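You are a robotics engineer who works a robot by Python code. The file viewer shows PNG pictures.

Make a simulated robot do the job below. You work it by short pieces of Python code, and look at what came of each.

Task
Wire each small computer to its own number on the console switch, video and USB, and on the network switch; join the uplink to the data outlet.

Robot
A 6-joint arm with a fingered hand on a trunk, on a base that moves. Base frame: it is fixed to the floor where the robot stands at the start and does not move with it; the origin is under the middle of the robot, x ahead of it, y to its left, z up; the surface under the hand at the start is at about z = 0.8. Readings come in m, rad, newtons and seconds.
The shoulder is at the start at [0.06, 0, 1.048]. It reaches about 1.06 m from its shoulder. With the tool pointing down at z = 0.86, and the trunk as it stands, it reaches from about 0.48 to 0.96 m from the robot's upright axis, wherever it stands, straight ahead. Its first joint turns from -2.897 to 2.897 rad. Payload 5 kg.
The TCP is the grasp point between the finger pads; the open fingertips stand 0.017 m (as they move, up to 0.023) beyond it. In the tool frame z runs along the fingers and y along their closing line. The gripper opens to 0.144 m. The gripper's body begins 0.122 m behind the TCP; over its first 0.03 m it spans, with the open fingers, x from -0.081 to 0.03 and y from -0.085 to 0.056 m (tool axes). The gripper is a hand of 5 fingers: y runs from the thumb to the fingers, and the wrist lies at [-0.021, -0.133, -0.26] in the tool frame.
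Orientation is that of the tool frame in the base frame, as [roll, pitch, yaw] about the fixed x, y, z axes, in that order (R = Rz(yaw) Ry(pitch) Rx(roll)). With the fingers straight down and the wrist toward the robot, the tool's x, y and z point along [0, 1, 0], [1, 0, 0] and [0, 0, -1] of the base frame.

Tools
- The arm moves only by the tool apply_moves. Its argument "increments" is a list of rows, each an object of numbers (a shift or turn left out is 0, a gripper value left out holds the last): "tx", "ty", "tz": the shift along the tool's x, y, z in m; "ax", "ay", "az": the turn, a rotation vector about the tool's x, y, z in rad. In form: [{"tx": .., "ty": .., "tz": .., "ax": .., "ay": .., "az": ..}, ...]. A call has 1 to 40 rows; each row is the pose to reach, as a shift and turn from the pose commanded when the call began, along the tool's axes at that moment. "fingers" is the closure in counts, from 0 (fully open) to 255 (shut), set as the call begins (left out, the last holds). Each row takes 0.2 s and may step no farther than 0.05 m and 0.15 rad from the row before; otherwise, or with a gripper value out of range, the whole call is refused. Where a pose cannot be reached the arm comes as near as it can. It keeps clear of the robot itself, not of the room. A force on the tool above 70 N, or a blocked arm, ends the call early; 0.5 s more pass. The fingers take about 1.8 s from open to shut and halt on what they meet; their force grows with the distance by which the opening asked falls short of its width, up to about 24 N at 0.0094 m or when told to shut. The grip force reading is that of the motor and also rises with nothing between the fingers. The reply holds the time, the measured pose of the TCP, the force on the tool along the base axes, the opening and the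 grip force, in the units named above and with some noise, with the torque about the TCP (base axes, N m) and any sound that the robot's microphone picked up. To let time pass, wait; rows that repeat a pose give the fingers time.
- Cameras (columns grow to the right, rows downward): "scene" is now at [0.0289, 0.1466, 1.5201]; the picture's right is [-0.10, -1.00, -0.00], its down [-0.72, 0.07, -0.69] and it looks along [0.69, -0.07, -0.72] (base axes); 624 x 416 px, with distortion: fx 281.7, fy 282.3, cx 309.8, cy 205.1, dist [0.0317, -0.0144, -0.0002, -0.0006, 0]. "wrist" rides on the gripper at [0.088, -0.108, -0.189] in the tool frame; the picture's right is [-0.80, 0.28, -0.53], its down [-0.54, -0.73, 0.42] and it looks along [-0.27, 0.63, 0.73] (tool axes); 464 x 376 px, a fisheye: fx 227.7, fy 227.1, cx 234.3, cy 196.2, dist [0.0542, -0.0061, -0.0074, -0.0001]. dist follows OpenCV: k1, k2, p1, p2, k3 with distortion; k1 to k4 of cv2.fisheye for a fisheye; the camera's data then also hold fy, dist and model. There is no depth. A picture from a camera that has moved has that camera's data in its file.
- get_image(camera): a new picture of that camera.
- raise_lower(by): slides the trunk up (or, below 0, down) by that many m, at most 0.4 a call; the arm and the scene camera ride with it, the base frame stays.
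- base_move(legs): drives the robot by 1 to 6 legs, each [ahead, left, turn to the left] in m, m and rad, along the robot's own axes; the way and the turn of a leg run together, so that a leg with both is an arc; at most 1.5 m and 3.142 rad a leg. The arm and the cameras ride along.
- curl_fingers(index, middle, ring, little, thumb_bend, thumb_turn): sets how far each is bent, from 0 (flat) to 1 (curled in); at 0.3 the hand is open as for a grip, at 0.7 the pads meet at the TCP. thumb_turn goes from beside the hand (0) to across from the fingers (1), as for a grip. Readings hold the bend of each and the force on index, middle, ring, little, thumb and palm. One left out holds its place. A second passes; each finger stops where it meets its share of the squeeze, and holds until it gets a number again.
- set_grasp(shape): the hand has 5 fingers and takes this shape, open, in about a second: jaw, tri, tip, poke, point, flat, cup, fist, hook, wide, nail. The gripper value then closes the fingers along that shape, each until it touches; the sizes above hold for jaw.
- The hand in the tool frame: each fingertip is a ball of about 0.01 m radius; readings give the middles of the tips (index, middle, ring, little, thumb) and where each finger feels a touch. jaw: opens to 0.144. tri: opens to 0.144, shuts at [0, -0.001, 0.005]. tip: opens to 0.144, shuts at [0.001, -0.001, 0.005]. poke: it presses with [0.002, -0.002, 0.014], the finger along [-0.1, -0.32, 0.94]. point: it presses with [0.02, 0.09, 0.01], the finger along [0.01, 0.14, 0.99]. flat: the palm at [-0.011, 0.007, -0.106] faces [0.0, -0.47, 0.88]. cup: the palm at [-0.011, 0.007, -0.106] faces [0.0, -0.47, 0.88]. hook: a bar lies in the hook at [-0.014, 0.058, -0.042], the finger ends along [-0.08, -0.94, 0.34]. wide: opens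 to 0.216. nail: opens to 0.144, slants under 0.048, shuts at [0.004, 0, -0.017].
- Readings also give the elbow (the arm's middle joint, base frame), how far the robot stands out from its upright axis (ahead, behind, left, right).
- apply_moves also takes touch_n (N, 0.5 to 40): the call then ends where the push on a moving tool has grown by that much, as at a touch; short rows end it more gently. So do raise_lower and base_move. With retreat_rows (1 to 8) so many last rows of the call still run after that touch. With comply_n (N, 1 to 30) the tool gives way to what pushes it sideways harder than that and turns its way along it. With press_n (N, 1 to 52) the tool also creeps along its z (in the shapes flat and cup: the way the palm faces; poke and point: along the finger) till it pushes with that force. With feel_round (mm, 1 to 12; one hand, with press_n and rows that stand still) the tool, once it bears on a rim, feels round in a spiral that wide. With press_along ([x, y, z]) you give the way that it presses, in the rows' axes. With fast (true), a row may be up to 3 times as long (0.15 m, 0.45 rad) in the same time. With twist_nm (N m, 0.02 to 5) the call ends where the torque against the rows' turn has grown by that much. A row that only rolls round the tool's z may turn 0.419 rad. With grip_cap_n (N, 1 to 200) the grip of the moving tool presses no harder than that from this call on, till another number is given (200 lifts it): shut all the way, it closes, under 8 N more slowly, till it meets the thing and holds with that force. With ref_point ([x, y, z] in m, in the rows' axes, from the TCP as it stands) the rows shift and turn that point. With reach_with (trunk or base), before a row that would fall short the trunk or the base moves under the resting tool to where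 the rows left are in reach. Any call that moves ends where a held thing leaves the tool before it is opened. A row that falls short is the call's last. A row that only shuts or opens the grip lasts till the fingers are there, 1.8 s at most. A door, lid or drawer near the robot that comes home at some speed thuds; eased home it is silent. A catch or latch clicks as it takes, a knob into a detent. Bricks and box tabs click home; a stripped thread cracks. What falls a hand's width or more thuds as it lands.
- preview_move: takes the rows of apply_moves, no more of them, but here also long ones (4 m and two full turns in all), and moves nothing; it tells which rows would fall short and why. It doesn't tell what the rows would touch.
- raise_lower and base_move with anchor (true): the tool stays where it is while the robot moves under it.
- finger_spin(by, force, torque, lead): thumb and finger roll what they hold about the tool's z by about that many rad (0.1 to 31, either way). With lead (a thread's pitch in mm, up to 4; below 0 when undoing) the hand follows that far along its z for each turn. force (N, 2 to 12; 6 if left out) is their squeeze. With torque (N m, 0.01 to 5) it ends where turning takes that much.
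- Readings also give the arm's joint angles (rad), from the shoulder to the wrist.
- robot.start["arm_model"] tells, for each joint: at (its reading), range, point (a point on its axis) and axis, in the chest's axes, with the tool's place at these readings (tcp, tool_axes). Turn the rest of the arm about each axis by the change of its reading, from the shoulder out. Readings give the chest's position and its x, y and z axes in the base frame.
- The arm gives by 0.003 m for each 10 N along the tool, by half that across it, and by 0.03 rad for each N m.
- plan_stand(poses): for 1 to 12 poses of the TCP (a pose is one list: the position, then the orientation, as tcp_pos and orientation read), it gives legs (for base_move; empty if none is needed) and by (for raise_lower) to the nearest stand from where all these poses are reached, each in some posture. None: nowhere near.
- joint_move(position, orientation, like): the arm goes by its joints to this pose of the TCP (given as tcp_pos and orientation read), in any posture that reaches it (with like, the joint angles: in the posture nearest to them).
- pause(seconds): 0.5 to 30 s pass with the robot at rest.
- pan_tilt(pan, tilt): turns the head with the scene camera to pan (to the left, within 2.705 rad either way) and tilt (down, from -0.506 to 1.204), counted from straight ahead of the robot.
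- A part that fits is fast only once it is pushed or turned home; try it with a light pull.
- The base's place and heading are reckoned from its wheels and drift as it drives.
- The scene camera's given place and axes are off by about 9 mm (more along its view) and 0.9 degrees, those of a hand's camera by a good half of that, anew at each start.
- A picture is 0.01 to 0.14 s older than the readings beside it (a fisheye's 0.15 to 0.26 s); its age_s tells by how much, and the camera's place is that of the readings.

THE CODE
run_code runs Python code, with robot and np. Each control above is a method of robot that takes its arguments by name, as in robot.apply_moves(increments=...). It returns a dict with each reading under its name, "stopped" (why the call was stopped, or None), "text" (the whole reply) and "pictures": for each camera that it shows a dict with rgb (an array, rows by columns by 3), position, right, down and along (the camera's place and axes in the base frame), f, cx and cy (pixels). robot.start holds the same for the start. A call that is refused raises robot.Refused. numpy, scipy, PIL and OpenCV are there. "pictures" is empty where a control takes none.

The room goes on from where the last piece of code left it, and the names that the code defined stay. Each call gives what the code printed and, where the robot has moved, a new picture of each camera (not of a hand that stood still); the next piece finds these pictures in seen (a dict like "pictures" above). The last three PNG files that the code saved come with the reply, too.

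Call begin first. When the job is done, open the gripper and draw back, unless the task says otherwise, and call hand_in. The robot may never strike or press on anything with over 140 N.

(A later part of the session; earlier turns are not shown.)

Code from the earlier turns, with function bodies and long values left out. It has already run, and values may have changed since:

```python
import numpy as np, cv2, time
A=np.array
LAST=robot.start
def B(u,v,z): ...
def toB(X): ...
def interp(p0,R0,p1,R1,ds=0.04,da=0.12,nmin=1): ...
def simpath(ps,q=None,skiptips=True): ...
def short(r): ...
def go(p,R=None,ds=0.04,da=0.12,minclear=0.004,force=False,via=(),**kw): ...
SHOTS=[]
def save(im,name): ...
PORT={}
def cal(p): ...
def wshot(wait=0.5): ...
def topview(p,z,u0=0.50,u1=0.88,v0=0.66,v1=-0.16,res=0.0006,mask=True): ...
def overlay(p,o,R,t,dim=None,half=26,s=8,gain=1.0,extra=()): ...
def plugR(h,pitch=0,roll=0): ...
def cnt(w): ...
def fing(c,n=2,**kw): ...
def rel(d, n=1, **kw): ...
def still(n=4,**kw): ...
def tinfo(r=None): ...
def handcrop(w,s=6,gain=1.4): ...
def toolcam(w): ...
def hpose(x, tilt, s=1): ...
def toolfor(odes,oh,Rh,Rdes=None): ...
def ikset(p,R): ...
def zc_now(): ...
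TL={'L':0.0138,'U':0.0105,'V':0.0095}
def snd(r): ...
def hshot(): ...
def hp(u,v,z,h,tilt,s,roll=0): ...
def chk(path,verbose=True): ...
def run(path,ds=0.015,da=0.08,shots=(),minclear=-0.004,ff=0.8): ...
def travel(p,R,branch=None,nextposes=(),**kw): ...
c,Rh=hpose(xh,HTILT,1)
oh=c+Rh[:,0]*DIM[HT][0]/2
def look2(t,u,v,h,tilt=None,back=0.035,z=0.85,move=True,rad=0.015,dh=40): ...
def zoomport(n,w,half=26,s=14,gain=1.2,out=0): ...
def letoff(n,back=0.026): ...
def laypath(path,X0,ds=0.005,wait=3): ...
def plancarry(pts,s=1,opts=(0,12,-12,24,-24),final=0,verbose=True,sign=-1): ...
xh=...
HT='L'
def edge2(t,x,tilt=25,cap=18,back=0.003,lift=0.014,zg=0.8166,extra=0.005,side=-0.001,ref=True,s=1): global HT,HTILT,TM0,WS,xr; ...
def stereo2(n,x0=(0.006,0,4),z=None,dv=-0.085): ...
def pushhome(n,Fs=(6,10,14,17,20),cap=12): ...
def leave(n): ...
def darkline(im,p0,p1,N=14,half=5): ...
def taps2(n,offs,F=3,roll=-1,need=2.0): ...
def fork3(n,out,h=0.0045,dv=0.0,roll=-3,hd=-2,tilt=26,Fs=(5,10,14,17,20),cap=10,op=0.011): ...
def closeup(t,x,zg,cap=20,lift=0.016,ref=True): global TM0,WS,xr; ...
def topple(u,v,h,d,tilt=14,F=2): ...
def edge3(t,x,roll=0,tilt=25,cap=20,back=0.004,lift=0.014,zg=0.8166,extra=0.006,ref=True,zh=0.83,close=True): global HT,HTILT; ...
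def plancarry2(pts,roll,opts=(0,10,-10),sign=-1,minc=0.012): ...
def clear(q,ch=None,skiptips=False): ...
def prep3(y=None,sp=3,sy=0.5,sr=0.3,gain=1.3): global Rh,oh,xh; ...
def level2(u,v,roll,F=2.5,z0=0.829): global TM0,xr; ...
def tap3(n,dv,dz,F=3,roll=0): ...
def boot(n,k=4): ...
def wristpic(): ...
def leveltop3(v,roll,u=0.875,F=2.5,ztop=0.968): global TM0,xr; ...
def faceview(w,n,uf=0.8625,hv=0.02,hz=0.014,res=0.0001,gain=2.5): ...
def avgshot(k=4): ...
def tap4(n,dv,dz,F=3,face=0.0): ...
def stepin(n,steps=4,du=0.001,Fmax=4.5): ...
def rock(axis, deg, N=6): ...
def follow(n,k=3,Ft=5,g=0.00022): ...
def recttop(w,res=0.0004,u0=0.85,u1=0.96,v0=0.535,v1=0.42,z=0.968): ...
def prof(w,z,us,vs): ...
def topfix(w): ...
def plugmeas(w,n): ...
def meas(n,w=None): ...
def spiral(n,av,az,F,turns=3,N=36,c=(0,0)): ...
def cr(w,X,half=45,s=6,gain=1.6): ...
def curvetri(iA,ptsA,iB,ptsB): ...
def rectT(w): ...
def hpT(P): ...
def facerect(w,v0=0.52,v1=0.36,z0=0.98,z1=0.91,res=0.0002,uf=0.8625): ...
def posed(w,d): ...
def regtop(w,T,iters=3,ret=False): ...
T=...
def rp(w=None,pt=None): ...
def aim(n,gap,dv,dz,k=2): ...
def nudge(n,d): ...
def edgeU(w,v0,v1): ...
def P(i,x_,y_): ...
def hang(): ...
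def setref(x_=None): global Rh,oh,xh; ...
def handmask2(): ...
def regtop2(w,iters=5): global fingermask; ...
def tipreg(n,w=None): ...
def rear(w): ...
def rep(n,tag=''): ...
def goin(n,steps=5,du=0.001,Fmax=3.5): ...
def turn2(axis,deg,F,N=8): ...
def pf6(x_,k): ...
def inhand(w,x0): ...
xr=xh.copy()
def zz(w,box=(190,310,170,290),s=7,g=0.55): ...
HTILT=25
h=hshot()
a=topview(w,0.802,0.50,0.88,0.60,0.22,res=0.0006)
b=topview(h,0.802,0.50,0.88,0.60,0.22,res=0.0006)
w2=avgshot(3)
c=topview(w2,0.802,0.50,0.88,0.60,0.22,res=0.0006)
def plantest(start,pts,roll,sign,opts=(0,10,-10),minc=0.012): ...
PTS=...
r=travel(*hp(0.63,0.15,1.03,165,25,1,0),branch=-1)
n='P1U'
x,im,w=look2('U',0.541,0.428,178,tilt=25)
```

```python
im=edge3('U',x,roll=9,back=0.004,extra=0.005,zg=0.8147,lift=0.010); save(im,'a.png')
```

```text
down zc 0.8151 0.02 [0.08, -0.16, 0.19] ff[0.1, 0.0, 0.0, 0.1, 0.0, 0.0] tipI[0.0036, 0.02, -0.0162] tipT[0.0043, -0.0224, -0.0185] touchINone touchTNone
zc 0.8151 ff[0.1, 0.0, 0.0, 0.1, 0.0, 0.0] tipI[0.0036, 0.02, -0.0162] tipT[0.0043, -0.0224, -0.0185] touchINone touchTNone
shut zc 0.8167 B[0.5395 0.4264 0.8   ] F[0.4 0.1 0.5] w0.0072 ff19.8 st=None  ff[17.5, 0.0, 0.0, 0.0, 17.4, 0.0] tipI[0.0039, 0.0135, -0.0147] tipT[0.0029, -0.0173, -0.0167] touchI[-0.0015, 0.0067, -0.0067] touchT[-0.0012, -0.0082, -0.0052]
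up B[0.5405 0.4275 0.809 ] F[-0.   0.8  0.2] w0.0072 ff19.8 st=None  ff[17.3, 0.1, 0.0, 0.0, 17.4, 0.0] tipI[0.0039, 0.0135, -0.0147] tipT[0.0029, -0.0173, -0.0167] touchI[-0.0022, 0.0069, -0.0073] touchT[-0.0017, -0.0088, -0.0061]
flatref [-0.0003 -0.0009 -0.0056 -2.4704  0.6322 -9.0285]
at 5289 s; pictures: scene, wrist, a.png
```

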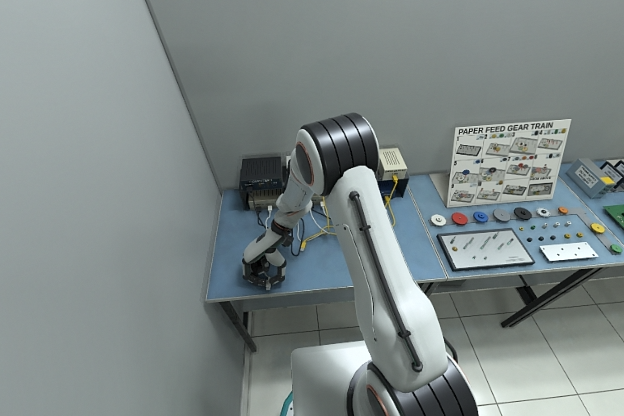

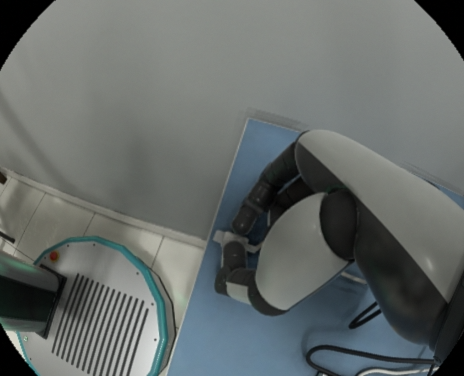

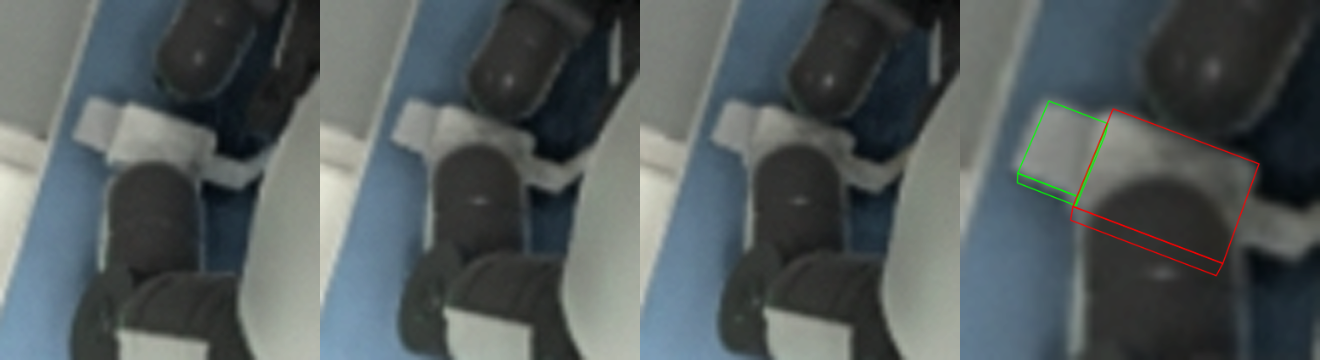

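```python
rel([0,0,0.8165-zc_now()],n=4,touch_n=2); r=still(3); print('zc %.4f'%zc_now(),r['mean force'])
fing(cnt(0.016),n=4,grip_cap_n=200); r=still(2); print(short(r),tinfo())
rel([0,0,0.8138-zc_now()],n=3,touch_n=3); r=still(4); print('zc %.4f'%zc_now(),r['mean force'],tinfo())
im=closeup('U',x,zc_now(),cap=20,lift=0.008); save(im,'a.png')
```

```text
zc 0.8150 [0.02, -0.44, 0.57]
B[0.5407 0.4266 0.7982] F[0.  0.2 0.3] w0.0169 ff0.0 st=None  ff[0.0, 0.1, 0.0, 0.0, 0.1, 0.0] tipI[0.0046, 0.0194, -0.016] tipT[0.0029, -0.0195, -0.0175] touchINone touchTNone
zc 0.8151 [-0.18, -0.24, 0.23] ff[0.5, 0.0, 0.0, 0.0, 0.0, 0.0] tipI[0.0046, 0.0194, -0.016] tipT[0.0029, -0.0195, -0.0175] touchI[-0.0045, 0.023, -0.0082] touchTNone
zc 0.8151 ff[0.5, 0.0, 0.0, 0.0, 0.0, 0.0] tipI[0.0046, 0.0194, -0.016] tipT[0.0029, -0.0195, -0.0175] touchI[-0.0045, 0.023, -0.0082] touchTNone
shut zc 0.8151 B[0.5398 0.4264 0.7984] F[-0.1  0.2  0.3] w0.0080 ff20.1 st=None  ff[16.4, 0.0, 0.1, 0.0, 16.8, 0.0] tipI[0.0061, 0.0132, -0.0141] tipT[0.0038, -0.0166, -0.0181] touchI[-0.0007, 0.007, -0.0069] touchT[0.0004, -0.0098, -0.0069]
up B[0.5401 0.4258 0.8067] F[-0.5 -0.1 -1. ] w0.0079 ff19.9 st=None  ff[16.5, 0.0, 0.0, 0.1, 16.8, 0.0] tipI[0.0061, 0.0132, -0.0141] tipT[0.0038, -0.0166, -0.0181] touchI[-0.001, 0.0075, -0.0075] touchT[0.0002, -0.0098, -0.0072]
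flatref [ 0.0013 -0.0009 -0.0069  1.7028 -0.121  -9.0014]
at 5300 s; pictures: scene, wrist, a.png
```

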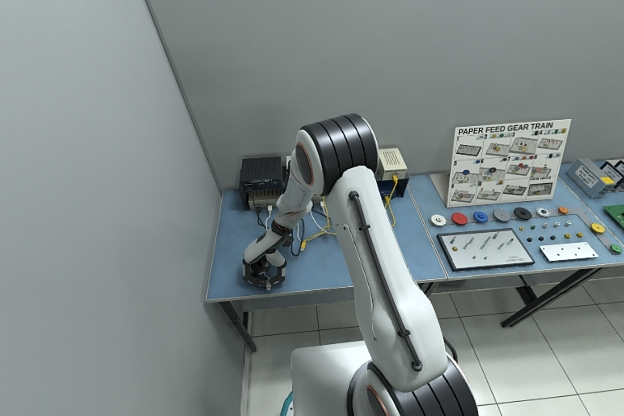

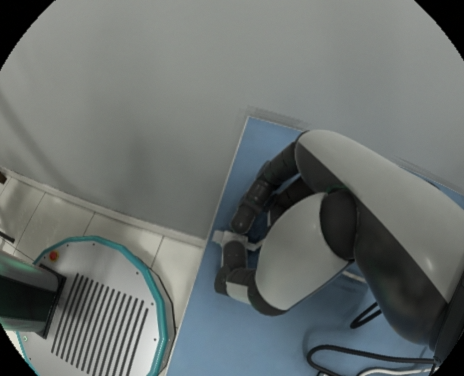

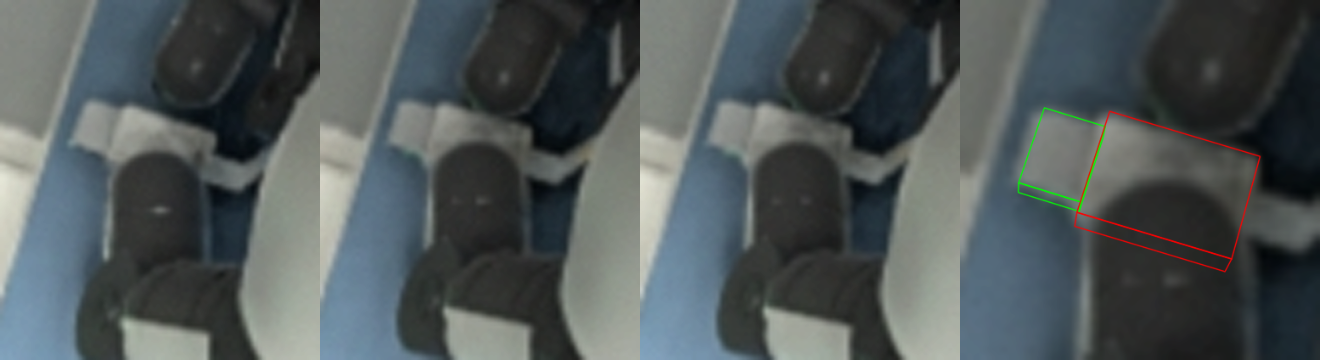

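```python
XR0=xr.copy()
path=plancarry2(PTS,9,sign=-1)
if path and chk(path[:4]): run(path[:3],ds=0.01,da=0.05,shots=(1,2))
```

```text
plan 1.27 [-0.61  0.68  0.    1.5   2.79 -1.3  -0.02]
True [ 0.04  0.44  0.    2.13 -1.72 -0.63  2.  ] (0.05875478206393071, 'table', 0) 0.07 every row is in reach

0 B[0.5493 0.4189 0.8436] F[-0.5  0.4  0.5] w0.0079 ff20.0 st=None  16.4 []
1 B[0.5762 0.3389 0.8634] F[ 0.  -0.8 -0.5] w0.0079 ff20.0 st=None  16.4 []
2 B[0.6157 0.2994 0.8823] F[-0.3 -0.1  0. ] w0.0075 ff19.4 st=None  16.4 []
at 5307 s; pictures: scene, wrist, a.png
```

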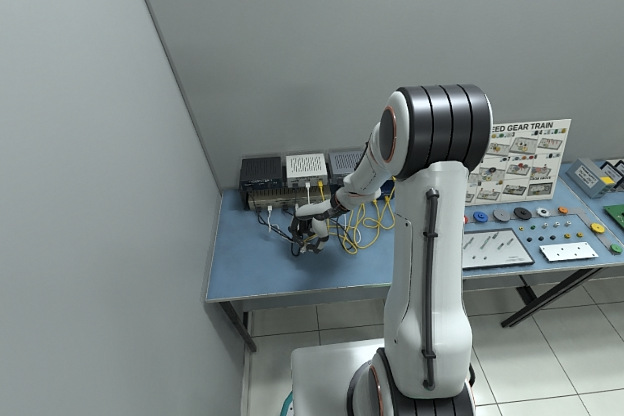

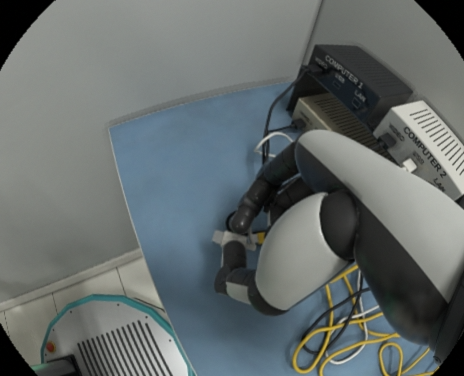

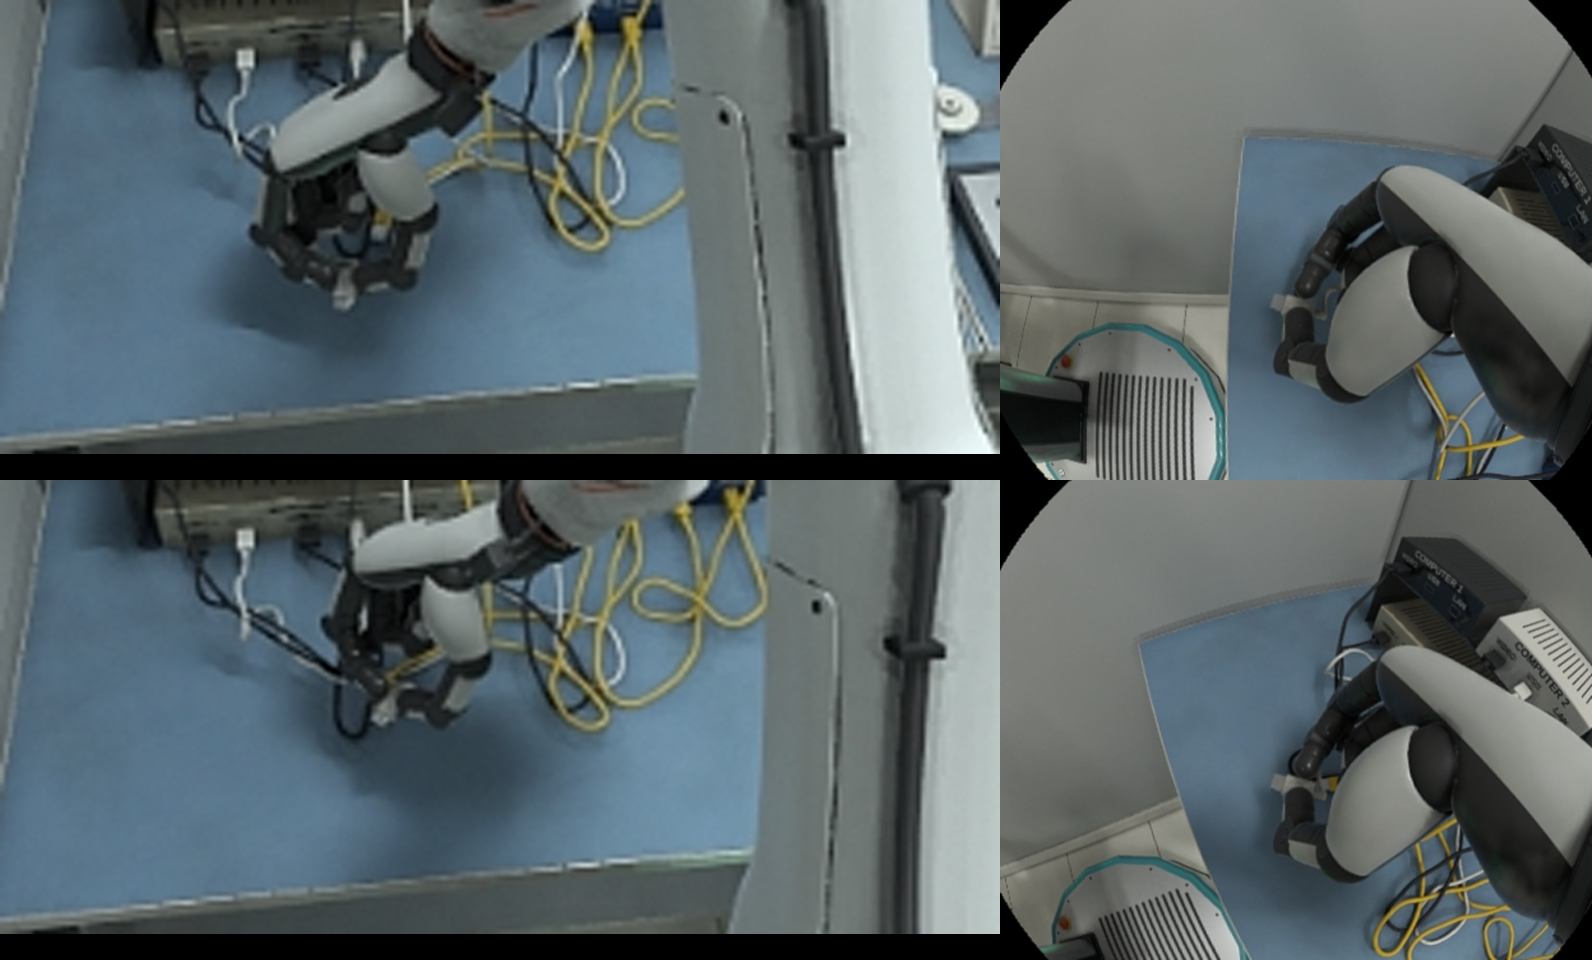

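```python
if chk(path[3:]): run(path[3:7],ds=0.01,da=0.05,shots=(0,1,3))
```

```text
True [-0.62  0.68  0.    1.5   2.79 -1.3  -0.02] (0.050169802628049535, 'lwall', 10) 0.5 every row is in reach

0 B[0.6659 0.3144 0.9131] F[ 0.2 -0.1 -0.5] w0.0075 ff20.0 st=None  16.5 []
1 B[0.6771 0.3342 0.9447] F[-0.9 -0.1 -0.4] w0.0075 ff19.7 st=None  16.4 []
2 B[0.681  0.3445 0.9526] F[-0.6  0.2 -1.2] w0.0075 ff19.6 st=None  16.3 []
3 B[0.6839 0.3663 0.9631] F[ 0.2 -0.  -0.3] w0.0075 ff19.7 st=None  16.3 []
at 5319 s; pictures: scene, wrist, a.png
```

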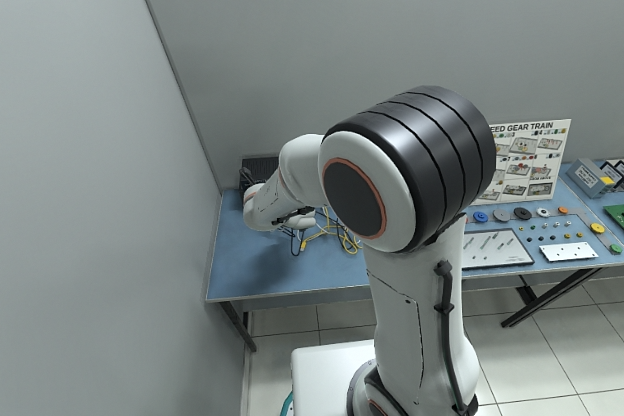

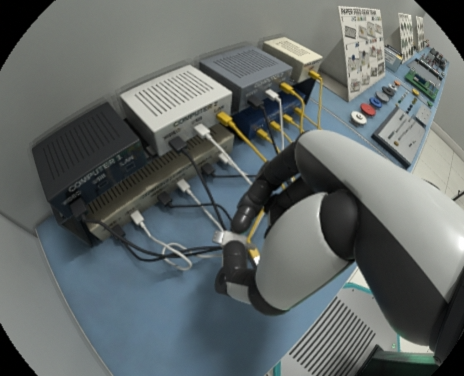

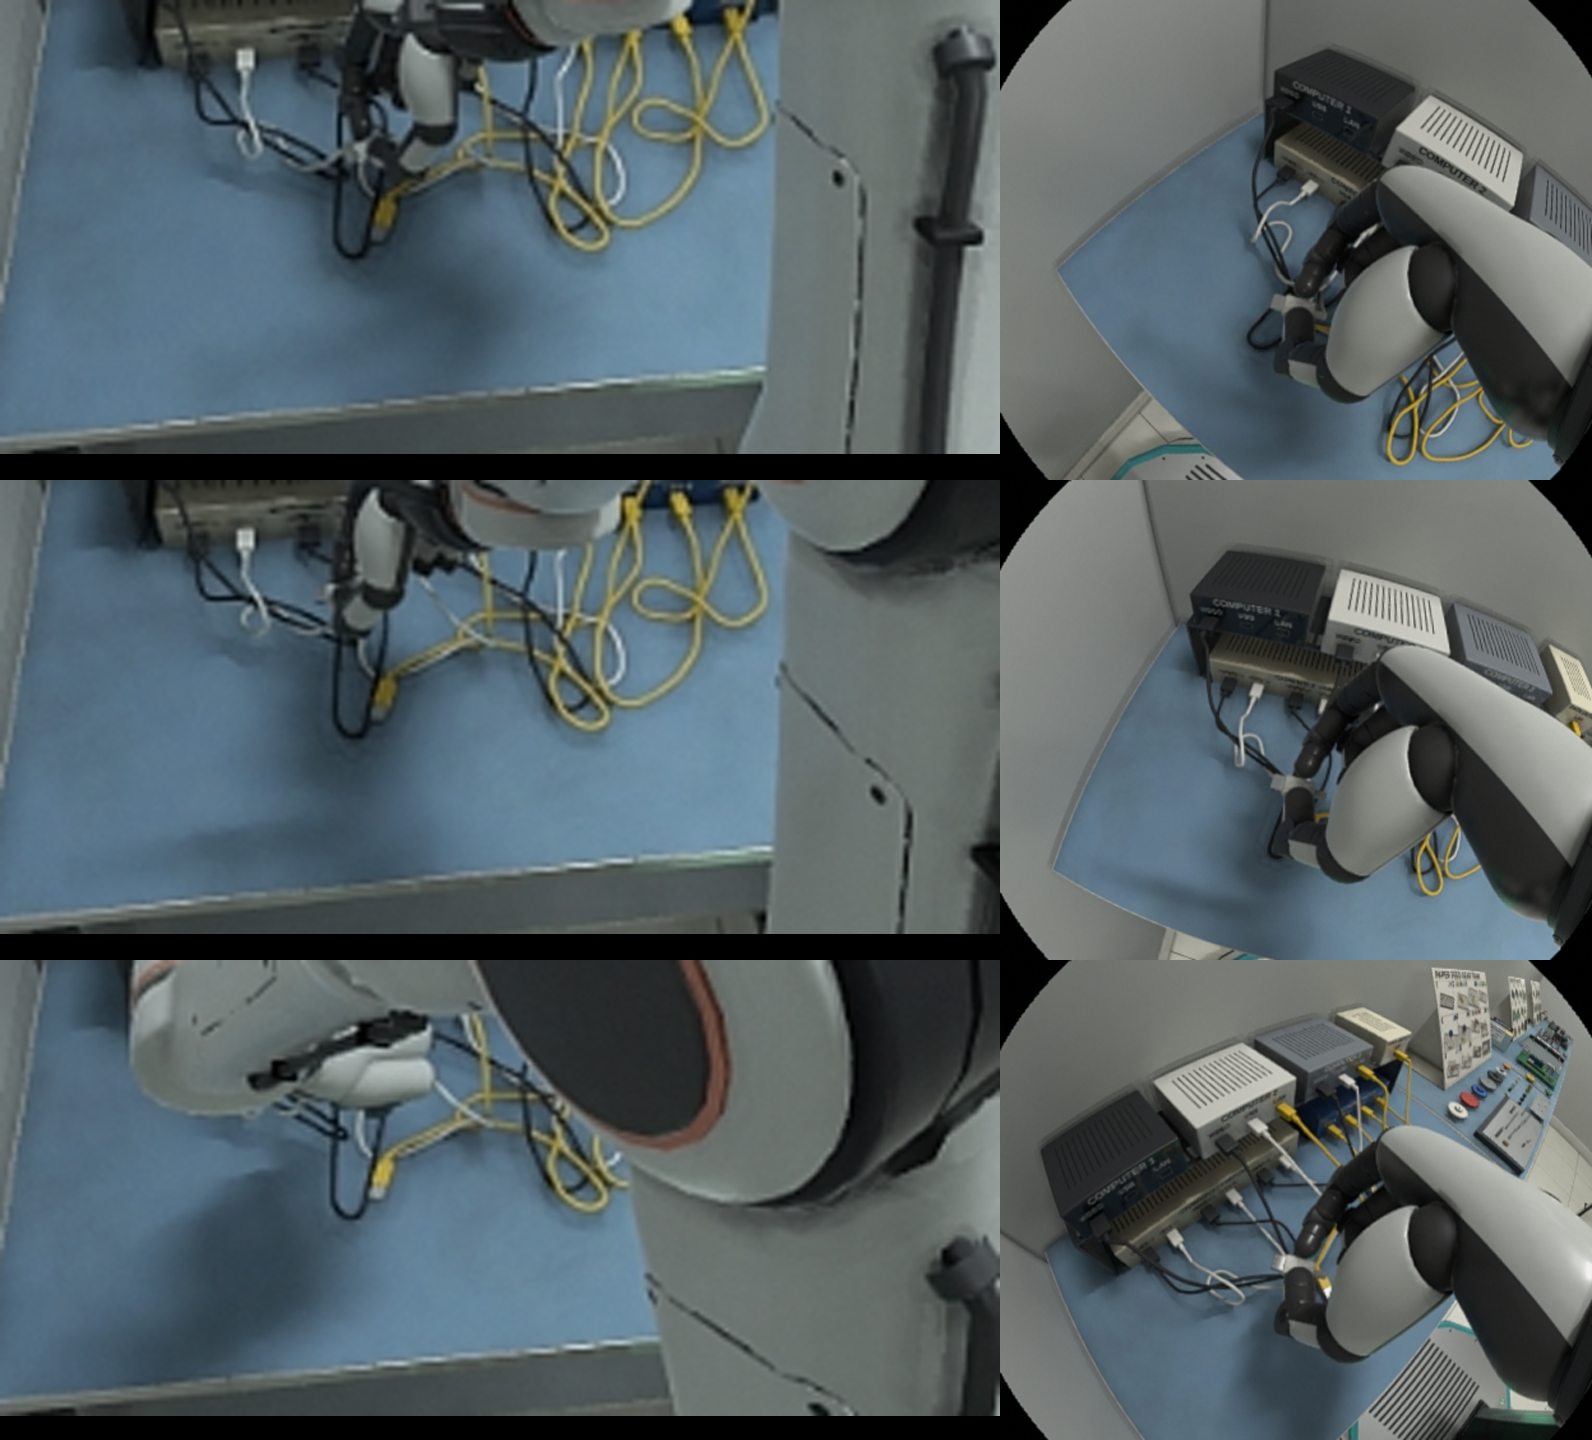

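```python
run(path[7:],ds=0.01,da=0.05)
w=wshot(0.3); im0=handcrop(w,4)
xn,im=leveltop3(0.437,9,u=0.872,F=3); save(np.hstack([im0,im]),'a.png')
```

```text
0 B[0.7221 0.4013 0.9744] F[-0.9 -0.7 -0.7] w0.0075 ff20.1 st=None  16.2 []
1 B[0.8051 0.4328 0.9837] F[ 0.9  0.4 -0.6] w0.0075 ff20.3 st=None  16.2 []
zc 0.9801 [0.11, -0.18, 2.51] ff[17.6, 0.0, 0.0, 0.0, 18.1, 0.0] tipI[0.0061, 0.0132, -0.0141] tipT[0.003, -0.0173, -0.0172] touchI[-0.0011, 0.007, -0.0075] touchT[-0.0009, -0.0092, -0.0067] 0.0074
centre by ref [0.873  0.4403 0.9703] expected z 0.9714999999999999
topref [ 0.0014 -0.0013 -0.0078  2.2271 -0.0649 -9.1217] old [ 0.0013 -0.0009 -0.0069  1.7028 -0.121  -9.0014]
at 5335 s; pictures: scene, wrist, a.png
```

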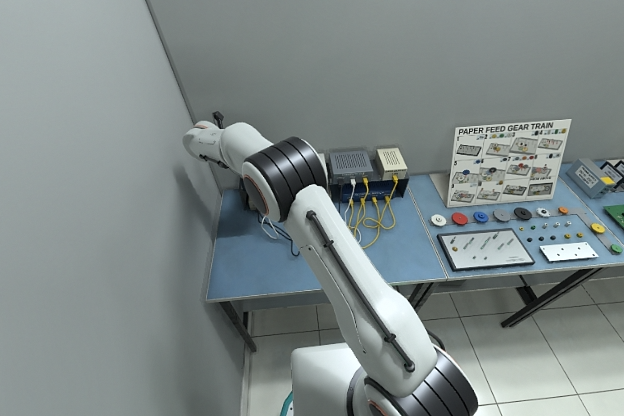

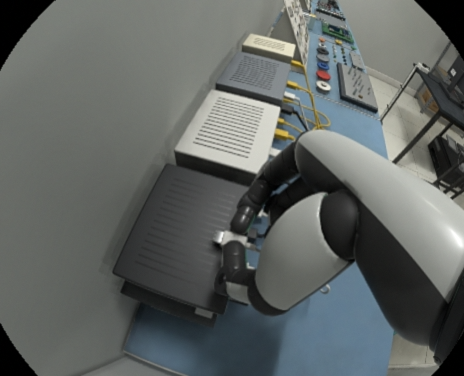

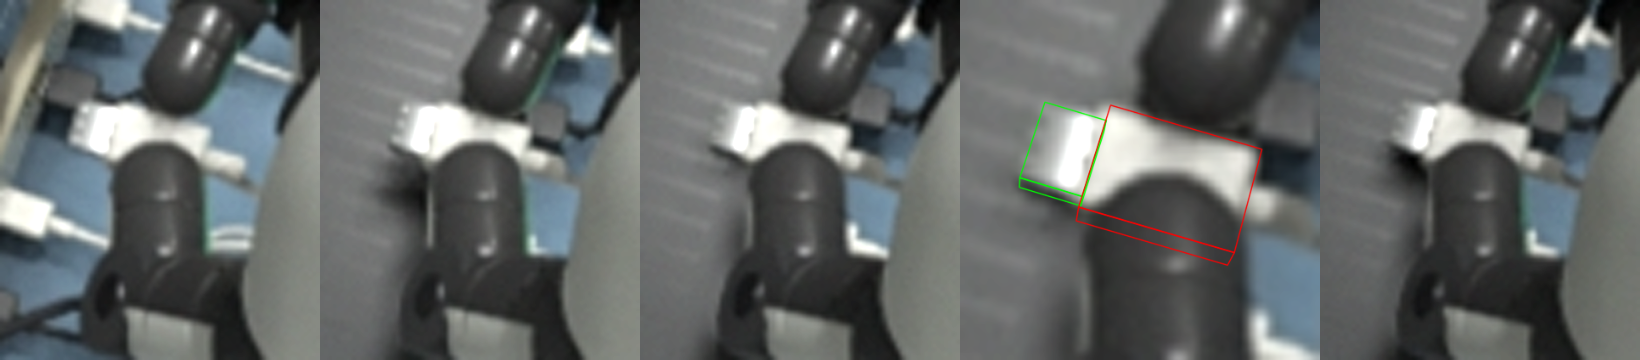

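```python
setref([0.0014,-0.0011,-0.0073,2.0,0,-7]); xr=xh.copy()
rel([-0.052,0,0],n=4); r=go(*hp(0.82,0.4373,0.955,-2,HTILT,1,7),ds=0.01); print(short(r))
p,R=toolfor(PORT[n]+B(-TL[HT]-0.005,0,0.004),oh,Rh,plugR(0)); r=go(p,R,ds=0.004); print(short(r),tinfo())
d=aim(n,3,0,0.3); r=still(3); print(short(r),tinfo())
w=avgshot(2); q=regtop(w,T,iters=4)
save(np.hstack([zoomport(n,q,out=0.0135,s=10),cv2.resize(overlay(toolcam(w),oh,Rh,HT,gain=1.2),(530,530))]),'a.png')
```

```text
B[0.8226 0.4401 0.9382] F[-0.6  1.1  0.8] w0.0075 ff20.1 st=None 
B[0.8377 0.4375 0.9281] F[ 0.3 -0.6 -0.3] w0.0075 ff19.8 st=None  ff[16.6, 0.1, 0.1, 0.1, 17.4, 0.0] tipI[0.0061, 0.0132, -0.0141] tipT[0.0045, -0.0168, -0.0174] touchI[-0.0004, 0.0071, -0.0068] touchT[-0.0024, -0.0087, -0.0071]
aim [-2.4 -0.   0.1] [-2.1  0.5  6.9]
B[0.84   0.4365 0.9252] F[-0.  -0.6 -0.1] w0.0075 ff19.9 st=None  ff[16.6, 0.1, 0.0, 0.1, 17.4, 0.0] tipI[0.0061, 0.0132, -0.0141] tipT[0.0045, -0.0168, -0.0174] touchI[-0.002, 0.0063, -0.0067] touchT[-0.0025, -0.0094, -0.0067]
at 5343 s; pictures: scene, wrist, a.png
```

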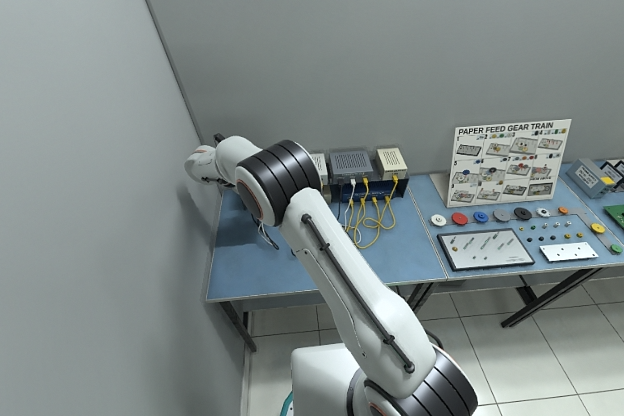

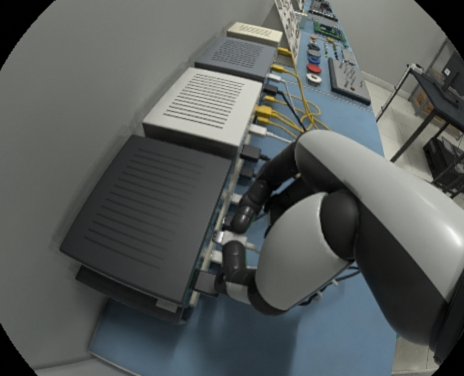

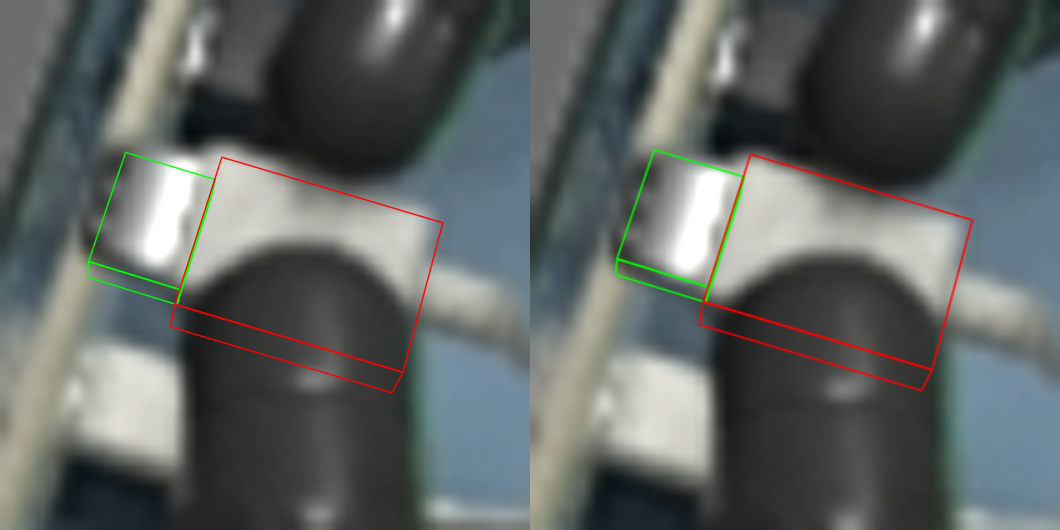

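```python
xr=A([0.0014,-0.0012,-0.0078,2.2,0,-7]); im=prep3(sp=4,sy=1.0,sr=0.3); save(im,'a.png'); rep(n)
```

```text
hand [ 0.0019 -0.0012 -0.0093  1.5352 -6.1548 -6.9815] ref [ 0.0014 -0.0012 -0.0078  2.2     0.     -7.    ] w 0.0075 ff[16.5, 0.0, 0.0, 0.1, 17.3, 0.0] tipI[0.0061, 0.0132, -0.0141] tipT[0.0045, -0.0168, -0.0174] touchI[-0.0007, 0.0072, -0.0066] touchT[-0.0016, -0.0097, -0.0065]
 [-3.1 -0.9  0.6] rear -23.4 [-2.1  0.5  6.9] [ 0.1 -0.1  0.2] tI 6.1 tT 4.5 0.0075 20.3
at 5345 s; pictures: scene, wrist, a.png
```

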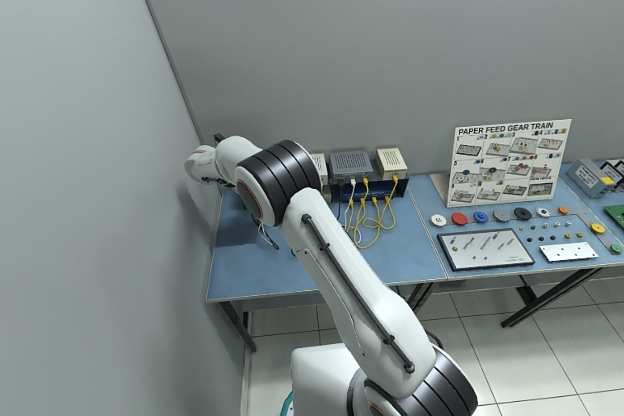

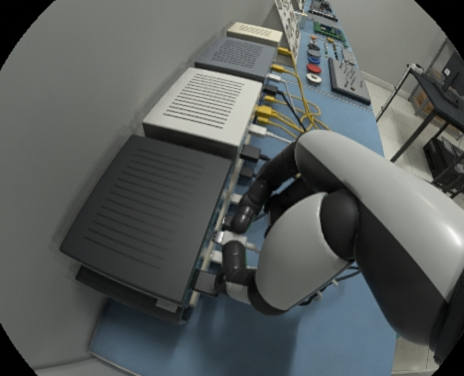

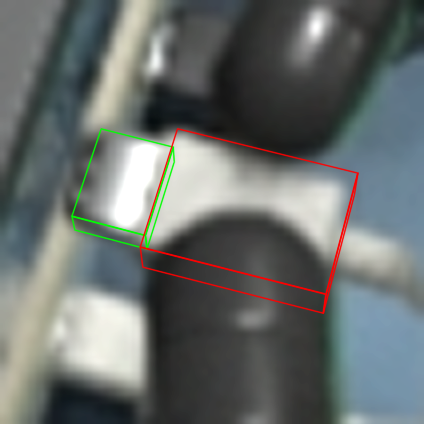

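```python
setref([0.0014,-0.0013,-0.0078,2.2,0,-9.1])
idx=[i for i in range(len(SHOTS)-14,len(SHOTS))]
for i in idx:
    s_=SHOTS[i]; print(i,np.round(toB(A(s_['tp'])),4) if 'tp' in s_ else s_.keys())
```

```text
1701 dict_keys(['position', 'right', 'down', 'along', 'f', 'cx', 'cy', 'fy', 'dist', 'model', 'age_s', 'rgb', 'tcp', 'R', 'q', 'cam', 'id'])
1702 dict_keys(['position', 'right', 'down', 'along', 'f', 'cx', 'cy', 'fy', 'dist', 'model', 'age_s', 'rgb', 'tcp', 'R', 'q', 'cam', 'id'])
1703 dict_keys(['position', 'right', 'down', 'along', 'f', 'cx', 'cy', 'fy', 'dist', 'model', 'age_s', 'rgb', 'tcp', 'R', 'q', 'cam', 'id'])
1704 dict_keys(['position', 'right', 'down', 'along', 'f', 'cx', 'cy', 'fy', 'dist', 'model', 'age_s', 'rgb', 'tcp', 'R', 'q', 'cam', 'id'])
1705 dict_keys(['position', 'right', 'down', 'along', 'f', 'cx', 'cy', 'fy', 'dist', 'model', 'age_s', 'rgb', 'tcp', 'R', 'q', 'cam', 'id'])
1706 dict_keys(['position', 'right', 'down', 'along', 'f', 'cx', 'cy', 'fy', 'dist', 'model', 'age_s', 'rgb', 'tcp', 'R', 'q', 'cam', 'id'])
1707 dict_keys(['position', 'right', 'down', 'along', 'f', 'cx', 'cy', 'fy', 'dist', 'model', 'age_s', 'rgb', 'tcp', 'R', 'q', 'cam', 'id'])
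1708 dict_keys(['position', 'right', 'down', 'along', 'f', 'cx', 'cy', 'fy', 'dist', 'model', 'age_s', 'rgb', 'tcp', 'R', 'q', 'cam', 'id'])
1709 dict_keys(['position', 'right', 'down', 'along', 'f', 'cx', 'cy', 'fy', 'dist', 'model', 'age_s', 'rgb', 'tcp', 'R', 'q', 'cam', 'id'])
1710 dict_keys(['position', 'right', 'down', 'along', 'f', 'cx', 'cy', 'fy', 'dist', 'model', 'age_s', 'rgb', 'tcp', 'R', 'q', 'cam', 'id'])
1711 dict_keys(['position', 'right', 'down', 'along', 'f', 'cx', 'cy', 'fy', 'dist', 'model', 'age_s', 'rgb', 'tcp', 'R', 'q', 'cam', 'id'])
1712 dict_keys(['position', 'right', 'down', 'along', 'f', 'cx', 'cy', 'fy', 'dist', 'model', 'age_s', 'rgb', 'tcp', 'R', 'q', 'cam', 'id'])
1713 dict_keys(['position', 'right', 'down', 'along', 'f', 'cx', 'cy', 'fy', 'dist', 'model', 'age_s', 'rgb', 'tcp', 'R', 'q', 'cam', 'id'])
1714 dict_keys(['position', 'right', 'down', 'along', 'f', 'cx', 'cy', 'fy', 'dist', 'model', 'age_s', 'rgb', 'tcp', 'R', 'q', 'cam', 'id'])
at 5345 s; pictures: none, as the robot has not moved
```

```python
for i in idx:
    s_=SHOTS[i]; print(i,s_['cam'],np.round(toB(A(s_['tcp'])),4))
sel=[i for i in idx if SHOTS[i]['cam']=='wrist']
lev=[i for i in sel if abs(toB(A(SHOTS[i]['tcp']))[0]-0.875)<0.006]
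ims=[overlay(toolcam(cal(SHOTS[i])),oh,Rh,HT,gain=1.0,half=24,s=9) for i in lev+[sel[-1]]]
save(np.hstack(ims),'a.png'); print(lev)
```

```text
1701 scene [0.6839 0.3663 0.9631]
1702 wrist [0.6838 0.3662 0.9631]
1703 wrist [0.8052 0.4333 0.9836]
1704 wrist [0.8764 0.4393 0.9813]
1705 wrist [0.8747 0.4405 0.9634]
1706 wrist [0.8748 0.4397 0.972 ]
1707 wrist [0.8374 0.4378 0.9284]
1708 wrist [0.8403 0.4361 0.9238]
1709 wrist [0.8398 0.4363 0.9251]
1710 wrist [0.84   0.4365 0.9252]
1711 wrist [0.84   0.4365 0.9252]
1712 wrist [0.84   0.4365 0.9252]
1713 wrist [0.84   0.4365 0.9252]
1714 wrist [0.84   0.4365 0.9252]
[1704, 1705, 1706]
at 5345 s; pictures: a.png
```

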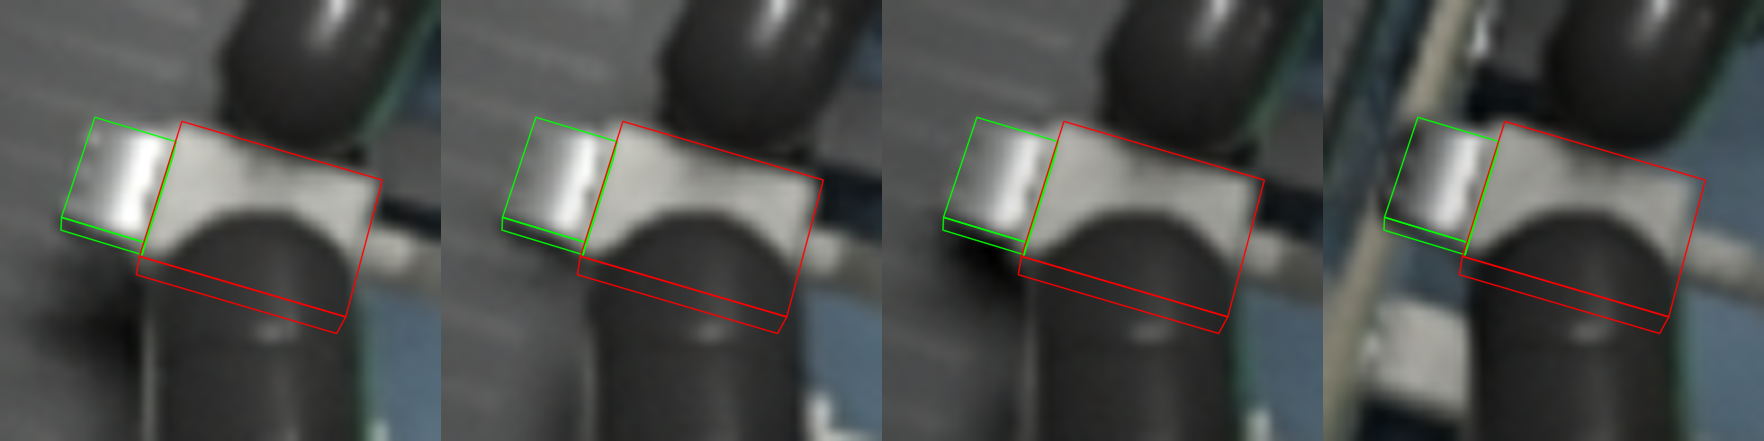

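```python
q=regtop(cal(SHOTS[1705]),T,iters=6); c=toB(q['tp']+q['tR']@hpose(xh,HTILT,1)[0]); print('registered centre',c,q['d'])
q2=regtop(cal(SHOTS[1706]),T,iters=6); print(q2['d'])
setref([0.0014,-0.0013,-0.0078,2.2,0,-7]); print(rep(n)[0])
```

```text
registered centre [0.8708 0.4408 0.9717] [-0.0028 -0.0002  0.0003  0.0011  0.0049  0.002 ]
[-0.0019  0.0007  0.0002  0.0001  0.0079  0.0057]
 [-2.8 -0.6  1.4] rear -24.3 [-2.1  0.5  6.9] [ 0.1 -0.4 -0.5] tI 6.1 tT 4.5 0.0075 19.6
[-2.7662 -0.6366  1.4136]
at 5345 s; pictures: scene, wrist
```

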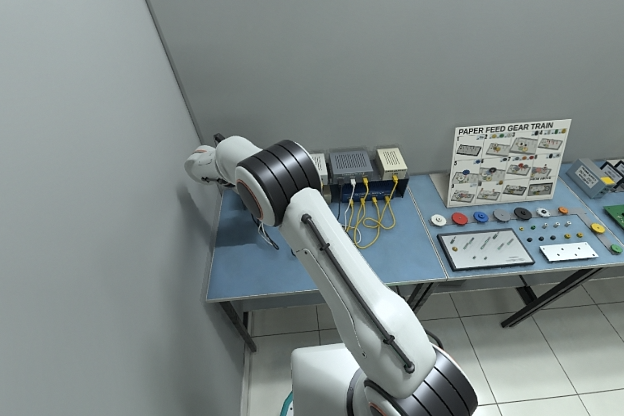

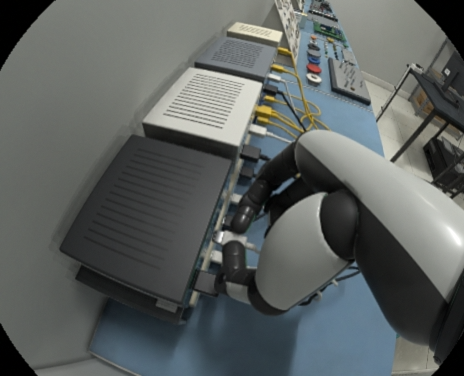

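```python
def goin2(n,steps=5,du=0.001,Fmax=3.5,wmin=0.006):
    for k in range(steps):
        r1=rel([du,0,0],n=2);r=still(3);d,F,q=rep(n,str(snd(r1)+snd(r)))
        if -F[0]>Fmax or LAST['width']<wmin: break
    return d,F,q
d=aim(n,1.5,0.3,-0.2,k=2)
d,F,q=goin2(n,steps=6); print(tinfo())
save(zoomport(n,q,out=0.0105-d[0]/1000,s=10),'a.png')
```

```text
aim [-1.3  0.5  0. ] [-2.1  0.5  6.9]
[] [-1.3  0.5  0. ] rear -26.4 [-2.1  0.5  6.9] [-0.1 -0.2 -0.2] tI 4.1 tT 3.2 0.0063 20.0
[] [ 0.3 -0.5  0.6] rear -25.4 [-2.1  0.5  6.9] [-0.2  0.  -0.1] tI 4.1 tT 3.2 0.0064 20.1
[] [ 1.1 -0.8  0.4] rear -27.2 [-2.1  0.5  6.9] [-0.5 -0.6  1. ] tI 4.1 tT 2.0 0.0064 19.9
[] [ 1.4 -0.8 -0. ] rear -26.7 [-2.1  0.5  6.9] [-2.6 -0.4  0. ] tI 8.3 tT 1.9 0.0066 20.1
[] [2.2 0.5 0.2] rear -26.2 [-1.9  0.5  7. ] [-2.7  1.9  0. ] tI 3.5 tT 2.1 0.0068 19.7
[] [ 2.4  0.8 -0.4] rear -26.1 [-2.1  0.5  6.9] [-5.5  1.5  0.5] tI 3.5 tT 2.1 0.007 19.7
ff[18.0, 0.0, 0.1, 0.0, 19.9, 0.0] tipI[0.0035, 0.014, -0.0167] tipT[0.0021, -0.0176, -0.0173] touchI[-0.0023, 0.0056, -0.0067] touchT[-0.0034, -0.0109, -0.0058]
at 5360 s; pictures: scene, wrist, a.png
```

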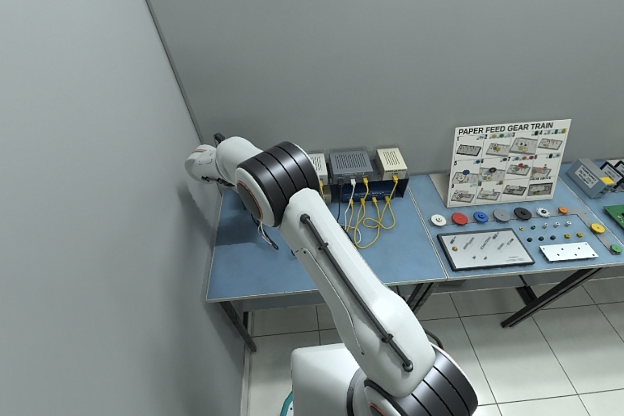

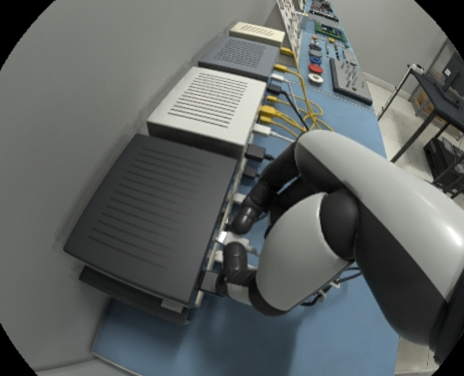

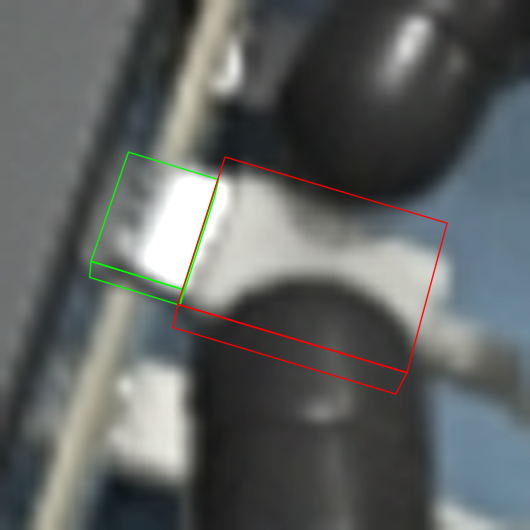

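```python
rel([-0.003,0,0],n=2); rel([-0.006,0,0],n=2); r=still(3); rep(n); print(tinfo())
w=avgshot(2)
ims=[overlay(toolcam(cal(SHOTS[i])),oh,Rh,HT,gain=1.0,half=24,s=9) for i in (1705,1714,1717,1718)]+[overlay(toolcam(w),oh,Rh,HT,gain=1.0,half=24,s=9)]
save(np.hstack(ims),'a.png')
```

```text
[-4.6 -0.5 -0.4] rear -28.1 [-2.1  0.6  6.9] [0.  0.2 0.2] tI 4.3 tT 3.2 0.0001 20.5
ff[0.0, 0.1, 0.1, 0.0, 0.0, 0.0] tipI[0.0043, 0.0065, -0.0155] tipT[0.0032, -0.0091, -0.0182] touchINone touchTNone
at 5364 s; pictures: scene, wrist
```

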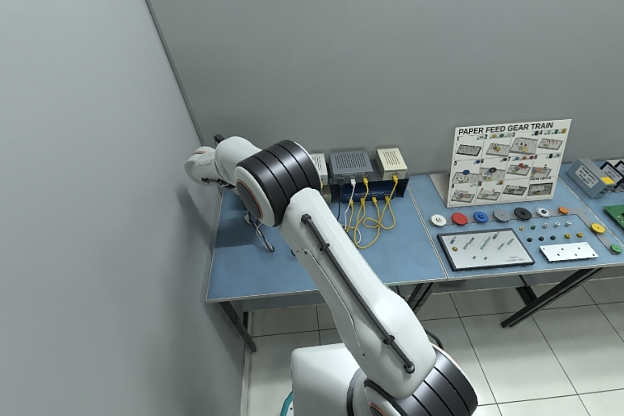

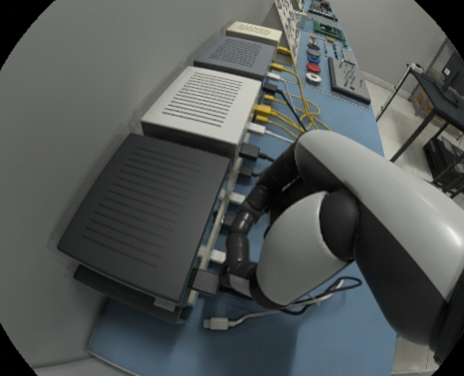

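```python
w0=avgshot(2)
rel([-0.04,0,0.04],n=3); go(*hp(0.74,0.42,0.99,0,25,1,5),fingers=cnt(0.02),grip_cap_n=200); w=avgshot(3)
a=topview(w0,0.803,0.60,0.90,0.63,0.30,res=0.0005);b=topview(w,0.803,0.60,0.90,0.63,0.30,res=0.0005)
save(np.hstack([a,b]),'a.png')
```

```text
at 5368 s; pictures: scene, wrist, a.png
```

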